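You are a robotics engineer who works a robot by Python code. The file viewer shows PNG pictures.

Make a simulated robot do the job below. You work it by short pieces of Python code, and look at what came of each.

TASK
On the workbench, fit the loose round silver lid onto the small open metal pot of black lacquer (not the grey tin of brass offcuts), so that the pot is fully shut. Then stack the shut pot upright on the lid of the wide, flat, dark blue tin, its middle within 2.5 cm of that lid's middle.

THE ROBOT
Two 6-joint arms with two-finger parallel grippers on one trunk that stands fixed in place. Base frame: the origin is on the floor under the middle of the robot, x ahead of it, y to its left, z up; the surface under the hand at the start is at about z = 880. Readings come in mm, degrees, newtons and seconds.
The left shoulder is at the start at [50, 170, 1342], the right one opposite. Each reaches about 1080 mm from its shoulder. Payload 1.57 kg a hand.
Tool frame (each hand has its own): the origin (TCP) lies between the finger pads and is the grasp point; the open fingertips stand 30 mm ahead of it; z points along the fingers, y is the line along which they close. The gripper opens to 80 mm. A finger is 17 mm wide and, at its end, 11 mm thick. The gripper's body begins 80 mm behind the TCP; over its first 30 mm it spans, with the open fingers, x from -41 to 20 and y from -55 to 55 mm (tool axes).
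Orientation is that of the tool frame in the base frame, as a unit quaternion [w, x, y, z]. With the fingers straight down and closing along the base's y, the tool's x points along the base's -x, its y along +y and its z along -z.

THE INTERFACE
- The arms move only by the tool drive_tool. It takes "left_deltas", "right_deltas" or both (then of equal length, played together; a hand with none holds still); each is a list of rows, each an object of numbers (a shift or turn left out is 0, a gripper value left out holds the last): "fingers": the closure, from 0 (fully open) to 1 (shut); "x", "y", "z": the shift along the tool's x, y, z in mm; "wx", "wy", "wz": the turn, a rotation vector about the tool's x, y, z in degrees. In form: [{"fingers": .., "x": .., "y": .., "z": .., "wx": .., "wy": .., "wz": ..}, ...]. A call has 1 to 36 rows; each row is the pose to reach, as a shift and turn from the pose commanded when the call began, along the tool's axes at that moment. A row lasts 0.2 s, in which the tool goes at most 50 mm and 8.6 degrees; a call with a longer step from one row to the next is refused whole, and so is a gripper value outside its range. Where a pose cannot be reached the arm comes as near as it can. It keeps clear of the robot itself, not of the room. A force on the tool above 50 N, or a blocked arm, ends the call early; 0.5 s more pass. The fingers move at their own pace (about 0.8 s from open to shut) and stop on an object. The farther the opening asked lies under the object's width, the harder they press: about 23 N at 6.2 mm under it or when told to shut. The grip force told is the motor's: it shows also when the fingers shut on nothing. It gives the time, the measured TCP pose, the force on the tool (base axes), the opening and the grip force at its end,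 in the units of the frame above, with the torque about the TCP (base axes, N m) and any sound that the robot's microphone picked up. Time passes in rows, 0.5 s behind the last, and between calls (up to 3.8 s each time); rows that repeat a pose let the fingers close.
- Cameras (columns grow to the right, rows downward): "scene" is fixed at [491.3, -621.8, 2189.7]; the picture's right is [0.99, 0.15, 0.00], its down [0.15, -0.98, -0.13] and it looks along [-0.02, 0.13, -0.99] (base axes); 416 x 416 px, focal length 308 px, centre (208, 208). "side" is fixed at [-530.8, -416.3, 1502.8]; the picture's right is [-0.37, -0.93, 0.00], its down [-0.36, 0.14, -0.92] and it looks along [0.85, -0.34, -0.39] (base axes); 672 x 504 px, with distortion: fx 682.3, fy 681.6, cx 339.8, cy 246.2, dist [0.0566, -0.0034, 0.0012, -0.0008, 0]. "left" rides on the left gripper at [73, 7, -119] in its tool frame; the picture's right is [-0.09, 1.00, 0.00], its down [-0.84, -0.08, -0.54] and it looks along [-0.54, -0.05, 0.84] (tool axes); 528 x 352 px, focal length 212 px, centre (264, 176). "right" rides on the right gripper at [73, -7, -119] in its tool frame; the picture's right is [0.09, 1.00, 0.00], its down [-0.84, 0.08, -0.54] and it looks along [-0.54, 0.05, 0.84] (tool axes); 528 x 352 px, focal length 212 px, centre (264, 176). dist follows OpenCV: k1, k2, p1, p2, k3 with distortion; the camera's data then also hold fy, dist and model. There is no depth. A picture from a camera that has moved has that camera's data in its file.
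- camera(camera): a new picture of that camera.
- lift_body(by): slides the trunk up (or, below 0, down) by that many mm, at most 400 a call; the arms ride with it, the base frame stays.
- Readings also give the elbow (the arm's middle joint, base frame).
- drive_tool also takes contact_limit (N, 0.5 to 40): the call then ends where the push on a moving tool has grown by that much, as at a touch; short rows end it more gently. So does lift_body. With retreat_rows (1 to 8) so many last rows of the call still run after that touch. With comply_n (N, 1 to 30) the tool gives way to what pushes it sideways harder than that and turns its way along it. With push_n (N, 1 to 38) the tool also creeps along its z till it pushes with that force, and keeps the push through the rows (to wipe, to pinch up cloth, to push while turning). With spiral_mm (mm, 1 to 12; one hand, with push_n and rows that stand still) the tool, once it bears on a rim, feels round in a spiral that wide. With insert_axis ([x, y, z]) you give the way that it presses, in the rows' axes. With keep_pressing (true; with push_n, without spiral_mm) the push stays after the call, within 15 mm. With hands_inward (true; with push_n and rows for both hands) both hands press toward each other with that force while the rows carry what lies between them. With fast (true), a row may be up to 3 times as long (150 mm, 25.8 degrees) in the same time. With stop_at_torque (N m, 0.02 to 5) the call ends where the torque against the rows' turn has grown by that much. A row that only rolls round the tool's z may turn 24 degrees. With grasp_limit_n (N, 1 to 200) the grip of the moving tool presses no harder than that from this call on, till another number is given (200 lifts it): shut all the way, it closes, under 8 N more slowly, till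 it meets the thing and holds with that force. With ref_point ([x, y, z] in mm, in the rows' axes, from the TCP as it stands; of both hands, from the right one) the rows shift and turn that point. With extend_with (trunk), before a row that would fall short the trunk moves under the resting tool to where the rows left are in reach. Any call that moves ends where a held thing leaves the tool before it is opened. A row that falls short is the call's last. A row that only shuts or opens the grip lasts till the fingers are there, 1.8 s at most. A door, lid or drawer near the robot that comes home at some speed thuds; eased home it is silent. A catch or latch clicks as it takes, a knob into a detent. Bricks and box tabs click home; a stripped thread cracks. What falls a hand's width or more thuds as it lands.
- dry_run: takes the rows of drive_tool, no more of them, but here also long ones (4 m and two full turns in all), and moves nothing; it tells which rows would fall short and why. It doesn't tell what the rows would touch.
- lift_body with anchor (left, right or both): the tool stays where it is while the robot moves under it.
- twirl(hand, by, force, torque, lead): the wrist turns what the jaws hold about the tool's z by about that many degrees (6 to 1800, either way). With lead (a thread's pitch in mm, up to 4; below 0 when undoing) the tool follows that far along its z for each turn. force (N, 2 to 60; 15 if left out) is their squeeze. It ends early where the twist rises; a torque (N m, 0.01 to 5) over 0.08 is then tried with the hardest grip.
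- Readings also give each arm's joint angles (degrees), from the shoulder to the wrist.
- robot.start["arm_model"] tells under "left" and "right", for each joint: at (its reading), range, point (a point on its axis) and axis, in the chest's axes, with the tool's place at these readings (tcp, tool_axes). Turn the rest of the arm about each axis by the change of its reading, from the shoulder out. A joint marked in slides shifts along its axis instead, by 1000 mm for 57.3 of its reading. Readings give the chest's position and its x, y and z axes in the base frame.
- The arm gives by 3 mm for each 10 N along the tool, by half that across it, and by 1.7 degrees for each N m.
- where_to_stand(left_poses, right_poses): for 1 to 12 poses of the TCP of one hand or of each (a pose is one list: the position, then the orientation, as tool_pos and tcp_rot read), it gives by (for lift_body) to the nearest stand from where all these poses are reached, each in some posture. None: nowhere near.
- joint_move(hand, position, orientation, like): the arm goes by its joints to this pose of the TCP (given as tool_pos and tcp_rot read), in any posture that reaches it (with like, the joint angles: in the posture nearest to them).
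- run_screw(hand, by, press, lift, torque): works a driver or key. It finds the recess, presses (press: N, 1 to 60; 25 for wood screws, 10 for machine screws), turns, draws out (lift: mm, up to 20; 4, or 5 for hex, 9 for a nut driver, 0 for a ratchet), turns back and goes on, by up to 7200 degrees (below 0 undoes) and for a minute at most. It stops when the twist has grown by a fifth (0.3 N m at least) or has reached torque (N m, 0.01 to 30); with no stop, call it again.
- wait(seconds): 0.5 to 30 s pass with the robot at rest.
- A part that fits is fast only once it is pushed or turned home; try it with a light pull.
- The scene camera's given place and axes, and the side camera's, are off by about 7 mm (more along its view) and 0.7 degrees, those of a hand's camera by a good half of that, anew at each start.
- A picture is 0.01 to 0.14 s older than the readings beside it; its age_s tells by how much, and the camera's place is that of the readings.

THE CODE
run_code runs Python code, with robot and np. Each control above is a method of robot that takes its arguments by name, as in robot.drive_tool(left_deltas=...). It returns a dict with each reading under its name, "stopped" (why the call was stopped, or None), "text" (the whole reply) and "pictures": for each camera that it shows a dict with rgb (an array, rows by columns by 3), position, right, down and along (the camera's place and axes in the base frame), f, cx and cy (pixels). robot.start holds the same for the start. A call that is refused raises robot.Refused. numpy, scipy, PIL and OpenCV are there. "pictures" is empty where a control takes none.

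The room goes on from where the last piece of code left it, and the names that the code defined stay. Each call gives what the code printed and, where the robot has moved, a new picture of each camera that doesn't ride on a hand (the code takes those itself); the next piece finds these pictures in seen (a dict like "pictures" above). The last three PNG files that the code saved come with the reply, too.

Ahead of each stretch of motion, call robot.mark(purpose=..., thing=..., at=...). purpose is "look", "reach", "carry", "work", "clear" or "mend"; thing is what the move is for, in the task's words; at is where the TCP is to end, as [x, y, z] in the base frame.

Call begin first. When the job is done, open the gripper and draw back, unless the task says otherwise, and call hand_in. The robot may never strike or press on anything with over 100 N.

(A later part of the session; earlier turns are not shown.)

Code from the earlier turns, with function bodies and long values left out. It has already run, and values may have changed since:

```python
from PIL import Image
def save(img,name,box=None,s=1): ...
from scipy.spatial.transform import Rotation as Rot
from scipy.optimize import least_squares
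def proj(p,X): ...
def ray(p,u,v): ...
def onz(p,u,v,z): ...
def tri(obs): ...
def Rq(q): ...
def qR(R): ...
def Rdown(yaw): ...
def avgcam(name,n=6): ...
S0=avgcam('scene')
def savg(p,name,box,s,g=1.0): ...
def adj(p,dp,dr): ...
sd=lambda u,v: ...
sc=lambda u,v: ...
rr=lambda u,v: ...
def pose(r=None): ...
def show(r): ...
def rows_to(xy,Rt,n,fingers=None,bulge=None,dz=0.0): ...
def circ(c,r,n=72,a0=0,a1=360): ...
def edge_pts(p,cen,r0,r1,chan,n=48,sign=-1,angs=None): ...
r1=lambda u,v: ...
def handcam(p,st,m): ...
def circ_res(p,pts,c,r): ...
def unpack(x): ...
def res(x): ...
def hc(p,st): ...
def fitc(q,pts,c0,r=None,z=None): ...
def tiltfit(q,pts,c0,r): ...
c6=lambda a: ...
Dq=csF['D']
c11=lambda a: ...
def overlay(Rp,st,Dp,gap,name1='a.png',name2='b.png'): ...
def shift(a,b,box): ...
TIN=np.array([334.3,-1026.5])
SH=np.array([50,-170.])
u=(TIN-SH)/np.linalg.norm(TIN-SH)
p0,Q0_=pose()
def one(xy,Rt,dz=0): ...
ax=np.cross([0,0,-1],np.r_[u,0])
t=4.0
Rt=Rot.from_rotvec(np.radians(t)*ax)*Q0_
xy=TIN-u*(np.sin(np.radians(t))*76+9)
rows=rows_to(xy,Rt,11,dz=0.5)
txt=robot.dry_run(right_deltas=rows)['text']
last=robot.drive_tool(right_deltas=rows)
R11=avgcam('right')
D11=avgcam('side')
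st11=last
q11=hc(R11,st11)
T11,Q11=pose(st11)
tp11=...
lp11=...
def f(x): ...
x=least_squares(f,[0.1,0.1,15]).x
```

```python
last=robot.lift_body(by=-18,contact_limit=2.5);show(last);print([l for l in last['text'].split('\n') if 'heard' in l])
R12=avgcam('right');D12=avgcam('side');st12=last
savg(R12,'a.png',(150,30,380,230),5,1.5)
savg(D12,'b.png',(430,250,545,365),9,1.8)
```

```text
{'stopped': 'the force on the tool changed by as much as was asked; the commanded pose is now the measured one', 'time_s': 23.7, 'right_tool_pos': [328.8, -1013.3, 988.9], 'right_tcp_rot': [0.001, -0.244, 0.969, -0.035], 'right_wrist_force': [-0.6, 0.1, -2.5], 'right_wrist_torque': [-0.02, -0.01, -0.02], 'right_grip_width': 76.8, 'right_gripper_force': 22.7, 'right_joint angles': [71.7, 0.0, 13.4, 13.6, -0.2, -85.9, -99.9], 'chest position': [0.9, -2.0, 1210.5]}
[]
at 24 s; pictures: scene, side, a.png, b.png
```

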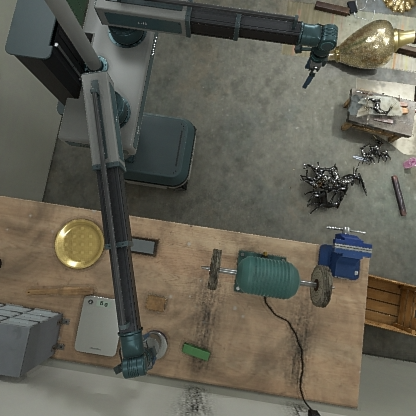

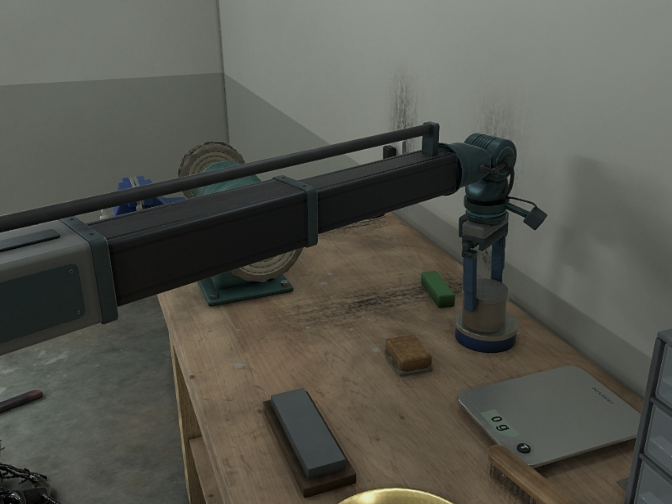

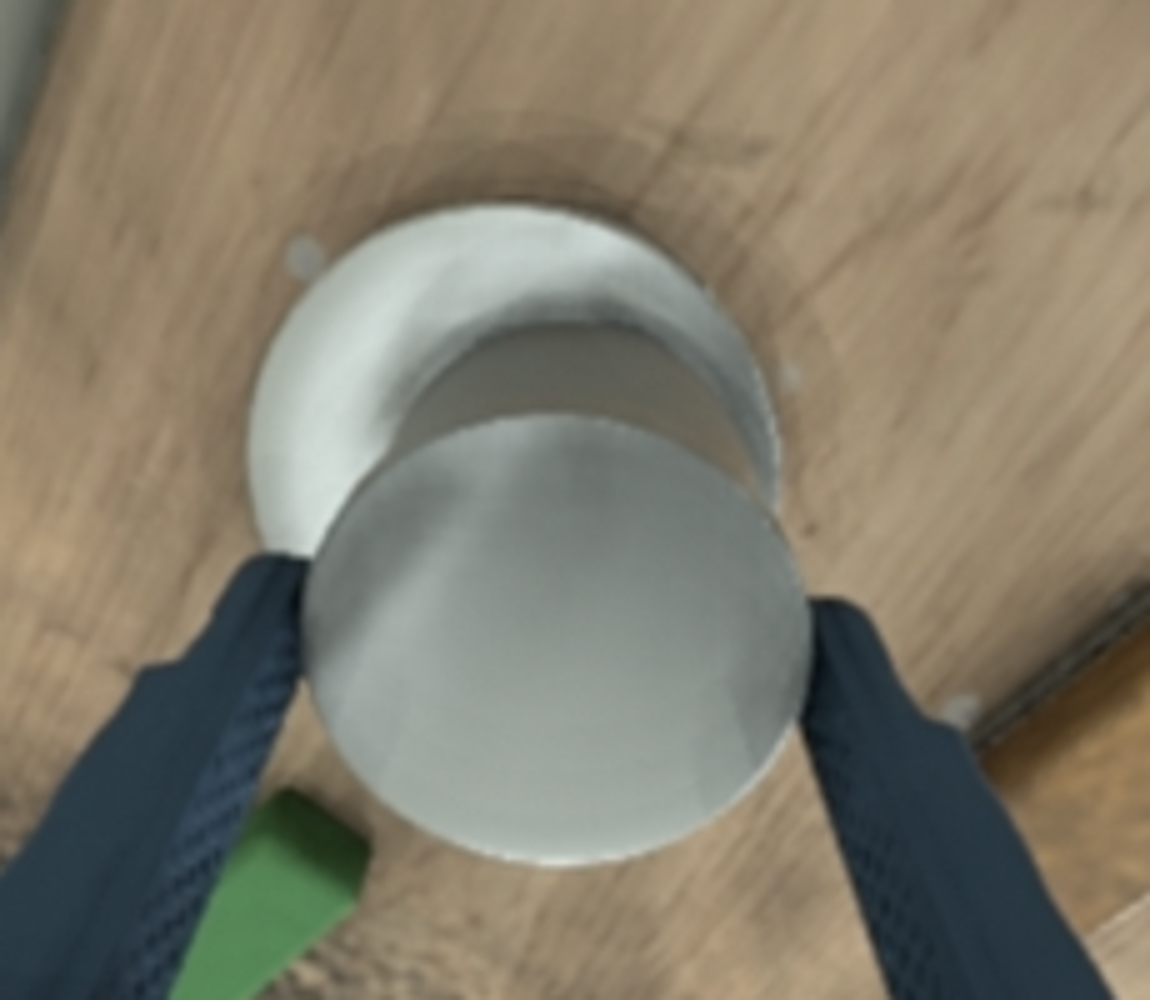

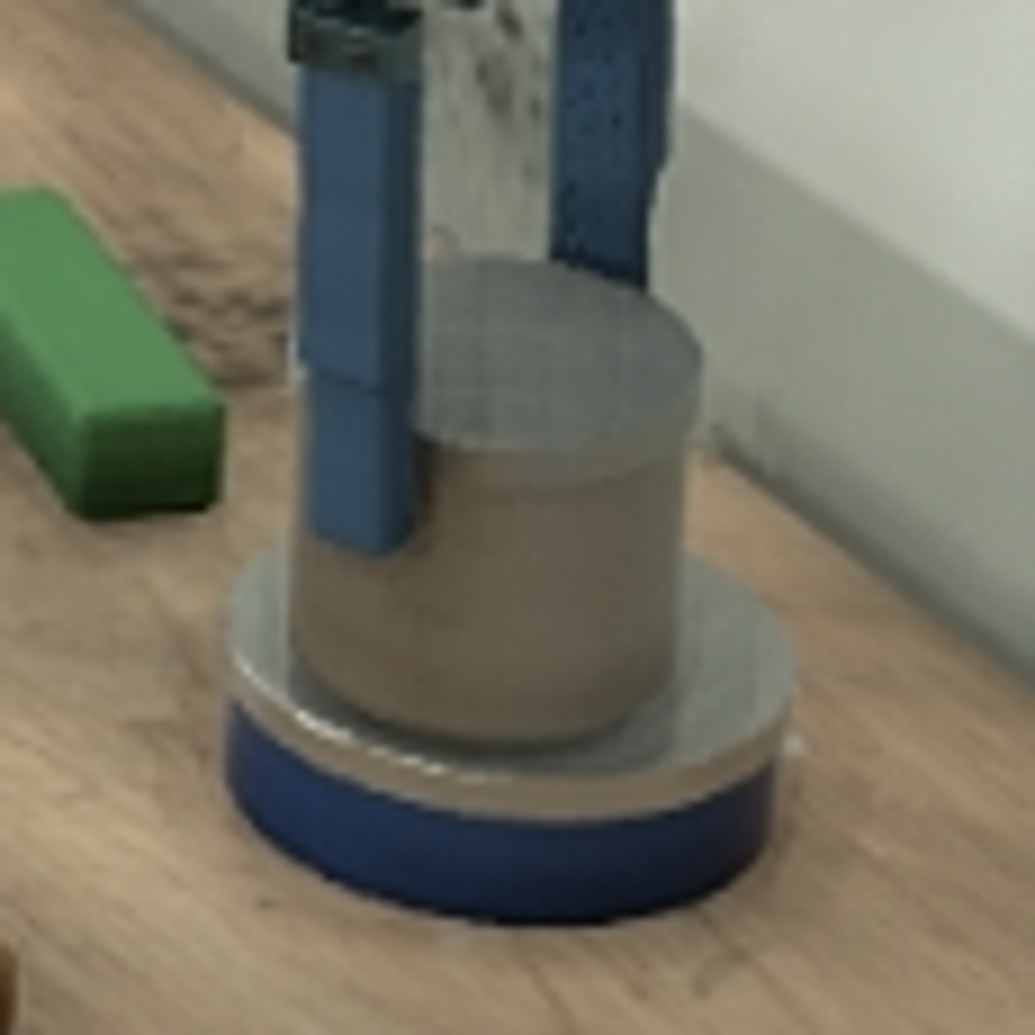

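```python
p0,Qn=pose()
Rt=Rot.from_rotvec(np.radians(0.65)*ax)*Qn
rows=[dict(fingers=0.0)]+rows_to(p0[:2]+u*2.5,Rt,2,fingers=0.0,dz=0.2)
print(robot.dry_run(right_deltas=rows)['text'])
robot.mark(purpose='clear',thing='shut pot of black lacquer',at=[329.6,-1015.7,1100])
last=robot.drive_tool(right_deltas=rows);show(last);print([l for l in last['text'].split('\n') if 'heard' in l])
R13=avgcam('right');D13=avgcam('side');st13=last
savg(R13,'a.png',(150,30,380,230),5,1.5)
savg(D13,'b.png',(430,250,545,365),9,1.8)
```

```text
every row is in reach
{'stopped': None, 'time_s': 24.7, 'right_tool_pos': [331.0, -1016.4, 989.7], 'right_tcp_rot': [-0.001, -0.244, 0.969, -0.039], 'right_wrist_force': [-0.7, 1.6, 0.4], 'right_wrist_torque': [0.03, 0.01, -0.04], 'right_grip_width': 79.7, 'right_gripper_force': 0.1, 'right_joint angles': [71.6, 0.0, 13.4, 13.6, -0.4, -85.5, -99.8], 'chest position': [0.8, -1.7, 1210.0]}
[]
at 25 s; pictures: scene, side, a.png, b.png
```

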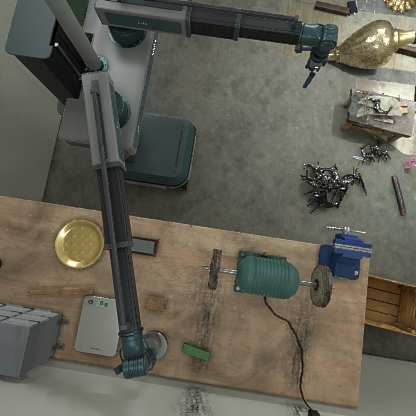

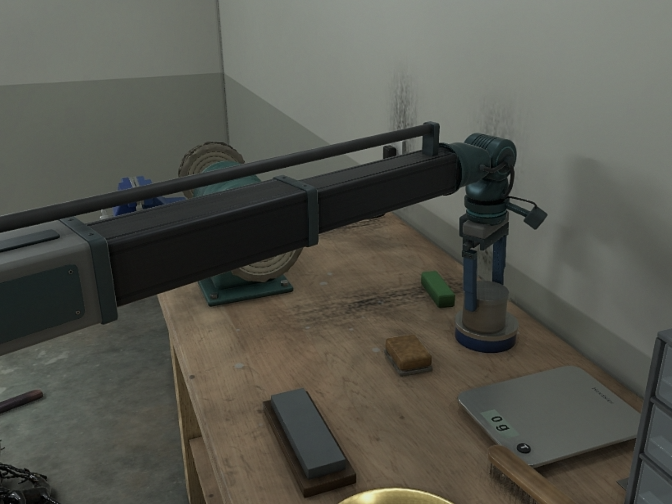

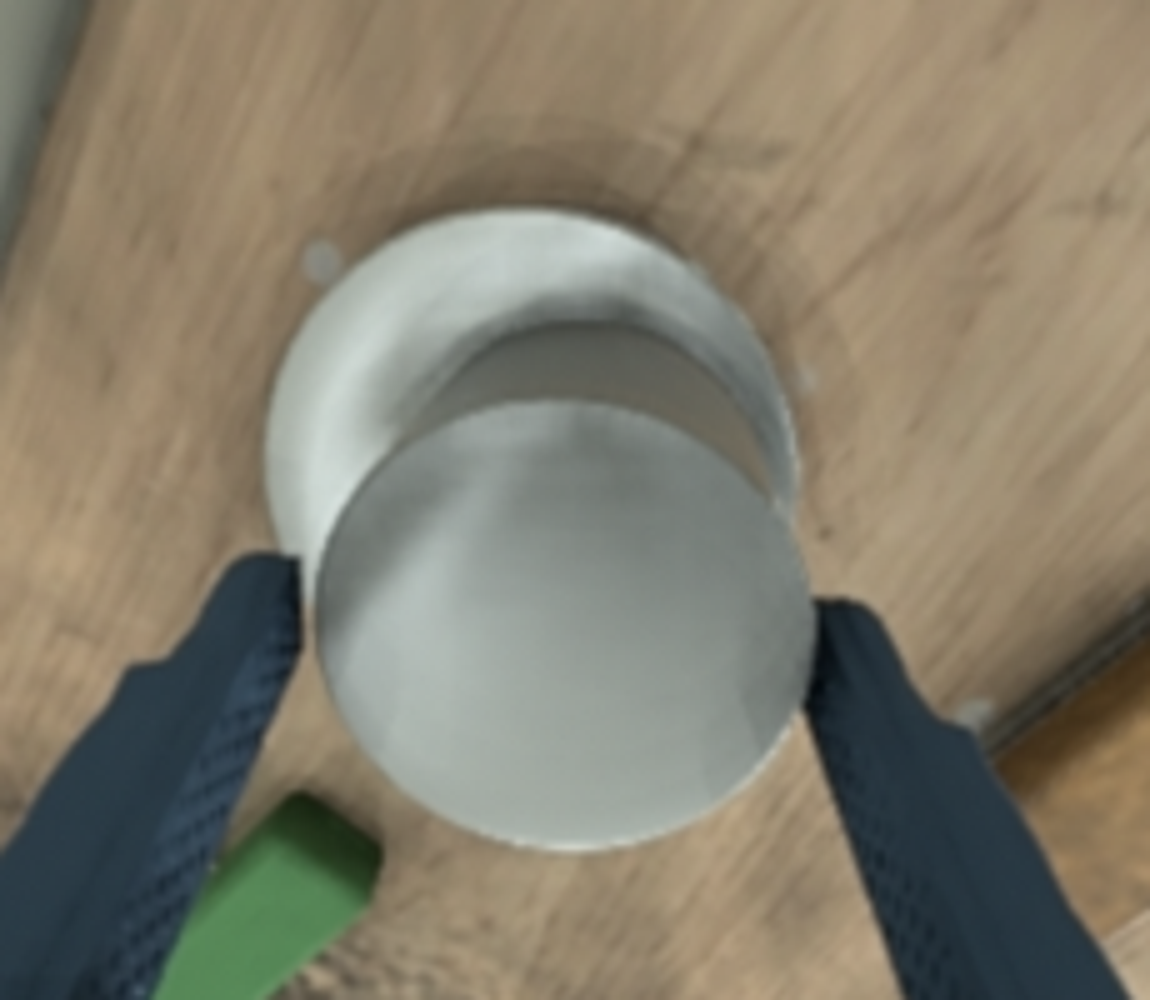

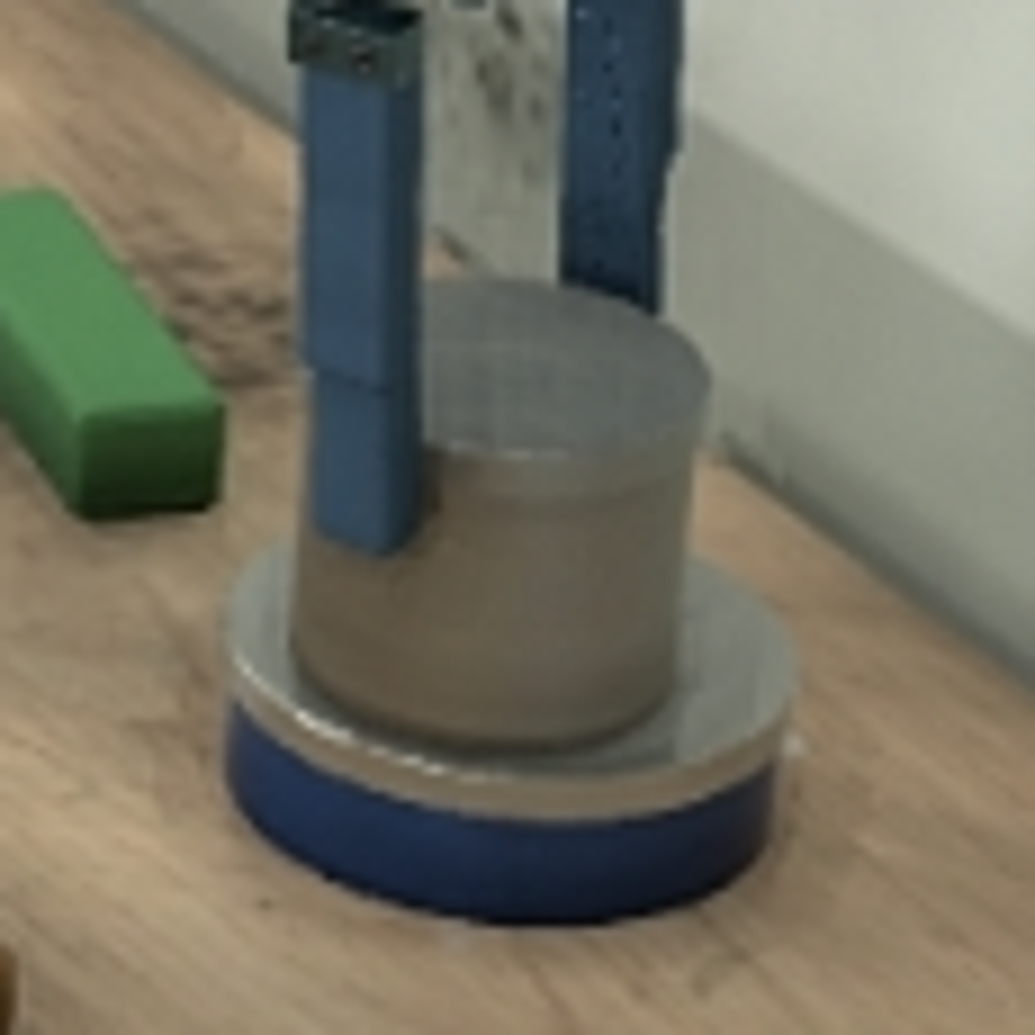

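```python
robot.mark(purpose='clear',thing='shut pot of black lacquer',at=[331,-1016.4,1120])
last=robot.lift_body(by=130);show(last);print([l for l in last['text'].split('\n') if 'heard' in l])
R14=avgcam('right');D14=avgcam('side');S14=avgcam('scene');st14=last
savg(R14,'a.png',(190,30,330,170),8,1.3)
savg(D14,'b.png',(430,250,545,365),9,1.8)
d=np.abs(S14['f32']-S0['f32']).mean(2)
Image.fromarray(np.hstack([S0['rgb'][190:400,0:380],S14['rgb'][190:400,0:380]])).resize((1520,420),Image.BICUBIC).save('c.png')
```

```text
{'stopped': None, 'time_s': 26.7, 'right_tool_pos': [330.1, -1016.4, 1120.1], 'right_tcp_rot': [0.0, -0.244, 0.969, -0.041], 'right_wrist_force': [-0.7, 0.3, 0.7], 'right_wrist_torque': [-0.01, -0.01, 0.01], 'right_grip_width': 79.7, 'right_gripper_force': 0.0, 'right_joint angles': [71.6, 0.0, 13.4, 13.6, -0.4, -85.3, -99.9], 'chest position': [1.9, -1.5, 1340.4]}
[]
at 27 s; pictures: scene, side, a.png, b.png, c.png
```

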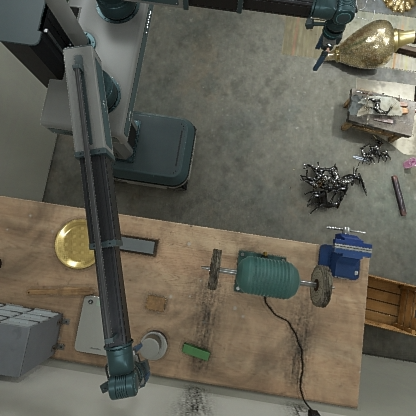

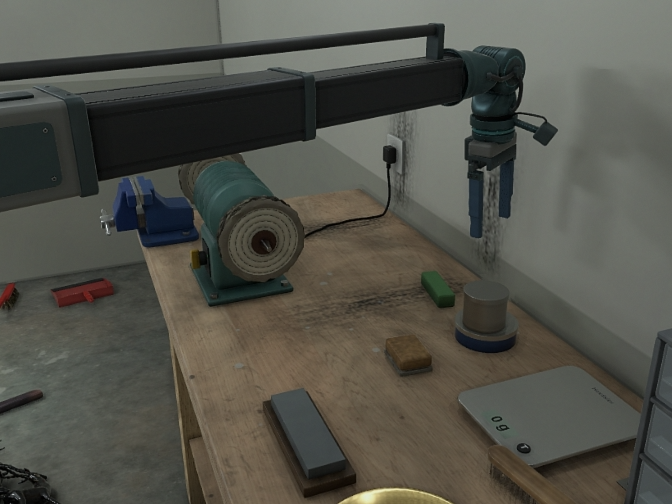

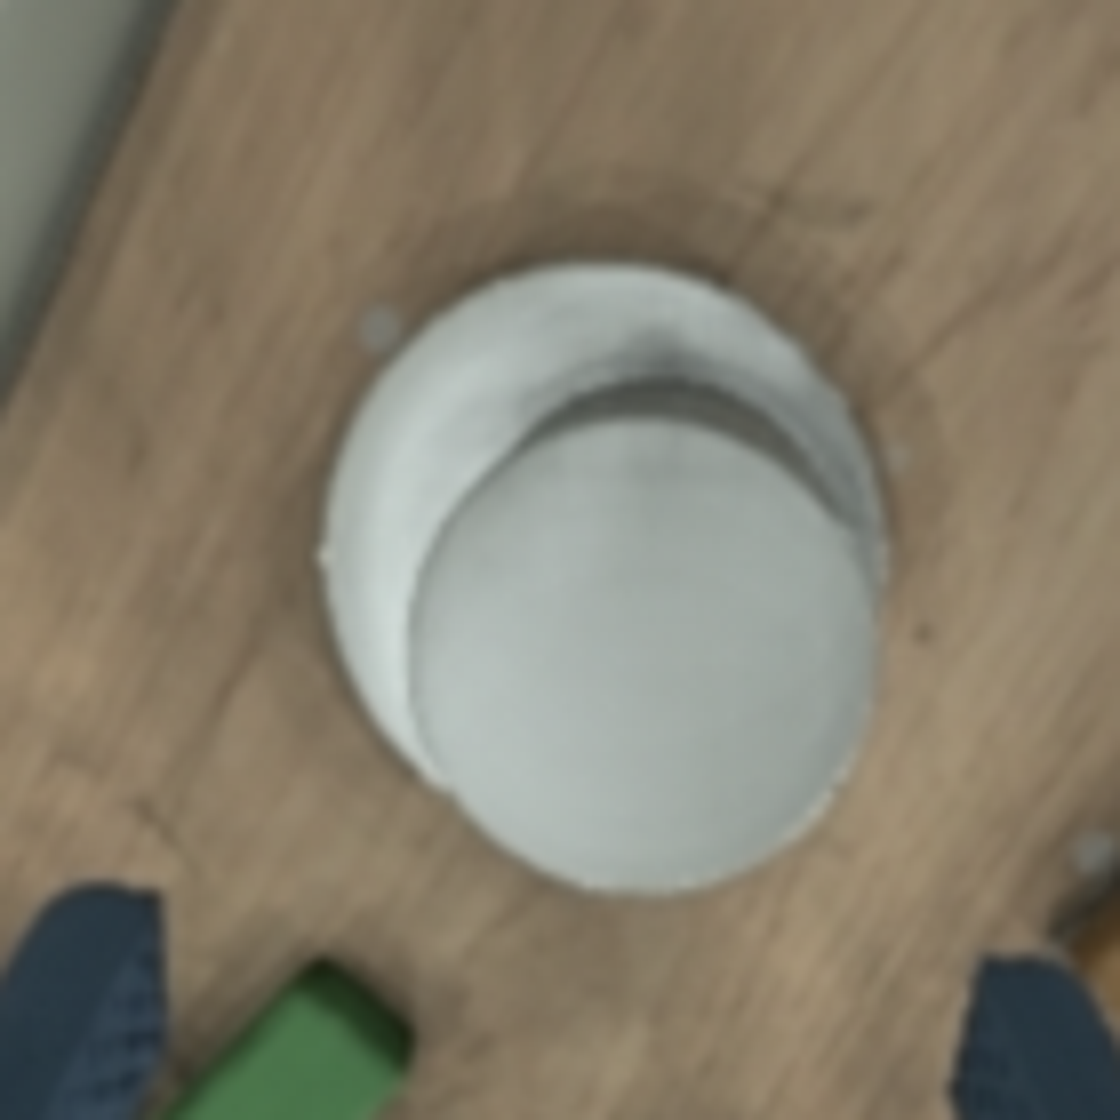

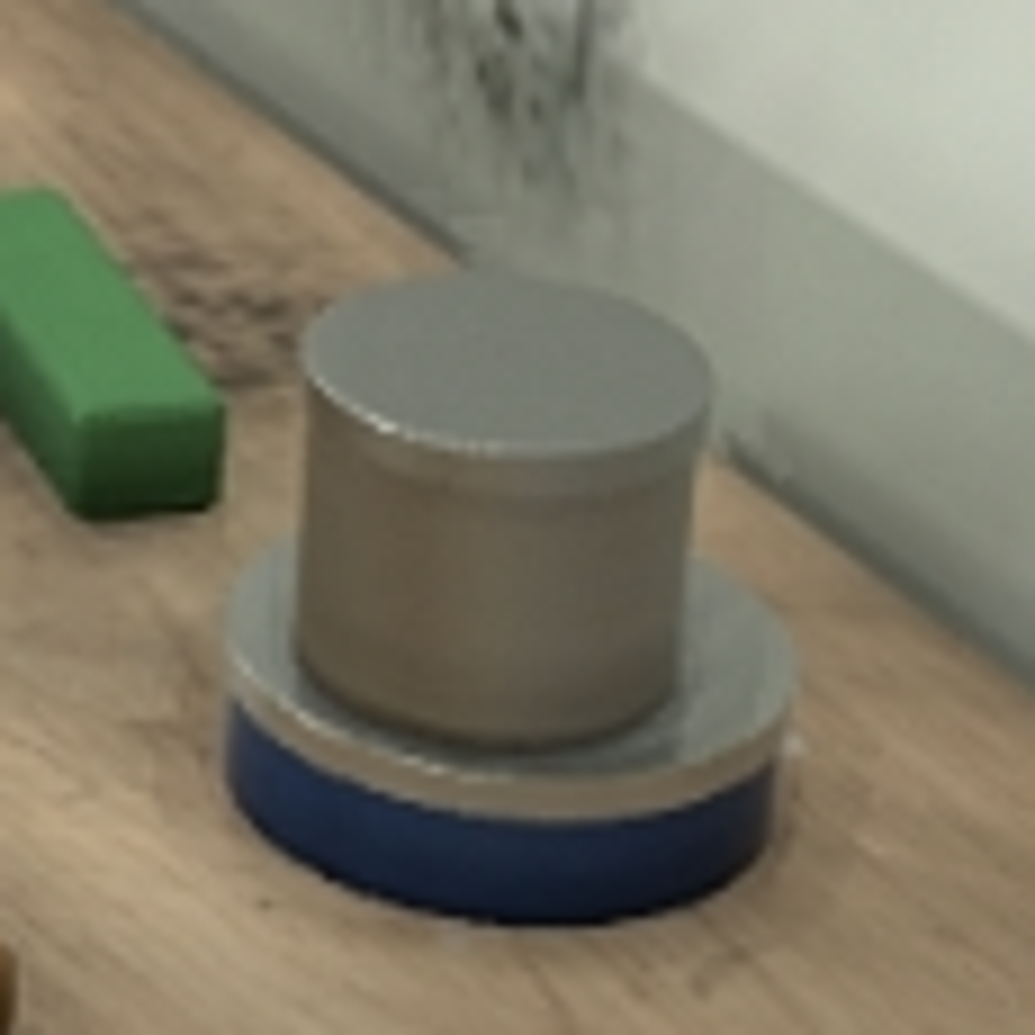

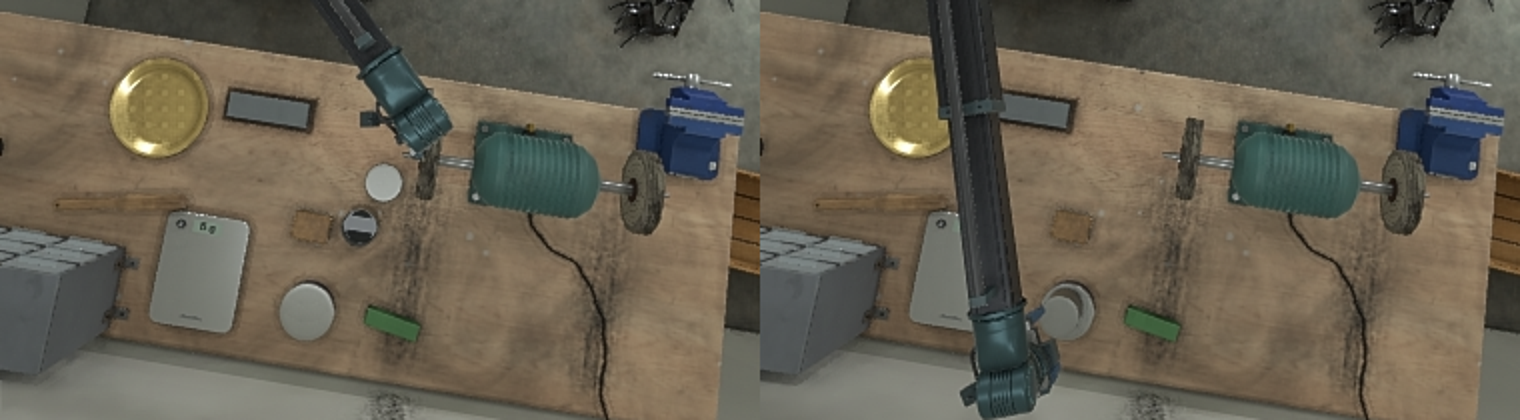

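```python
q14=hc(R14,st14)
c8=lambda a:np.array(a)/8+[190,30]
tin14=c8([(440,785),(360,690),(323,556),(345,430),(430,322),(520,272),(600,260),(700,280),(790,345),(860,440),(887,550)])
lid14=c8([(408,650),(435,535),(520,452),(630,415),(740,440),(835,520),(878,650),(835,790),(750,868),(650,895),(540,870),(455,795)])
a,_=fitc(q14,tin14,[334,-1026,911],r=53.0);b,_=fitc(q14,lid14,[330,-1016,972],r=37.3)
print(a,b,'offset',b[:2]-a[:2],np.linalg.norm(b[:2]-a[:2]),'height',b[2]-a[2])
c9=lambda a:np.array(a)/9+[430,250]
top=c9([(303,355),(340,405),(385,428),(470,450),(540,455),(640,443),(700,410),(713,380),(670,320),(580,283),(490,273),(400,285),(330,320)])
for z in (971,972.5,974): print(z,fitc(Dq,top,[330,-1016,z],z=z))
```

```text
[  333.29604262 -1026.99924381   911.39675746    53.        ] [  328.69808758 -1017.37465776   973.38161666    37.3       ] offset [-4.59795503  9.62458605] 10.666482414963628 height 61.98485920841665
971 (array([  335.10500043, -1021.27075302,   971.        ,    37.20771641]), np.float64(0.3842439983366983))
972.5 (array([  332.64188064, -1019.55446601,   972.5       ,    37.10176697]), np.float64(0.3842437639730692))
974 (array([  330.17876713, -1017.83817989,   974.        ,    36.99581975]), np.float64(0.3842438929874527))
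at 27 s; pictures: none, as the robot has not moved
```

Request:
hand_in()

```text
Handed in.
```

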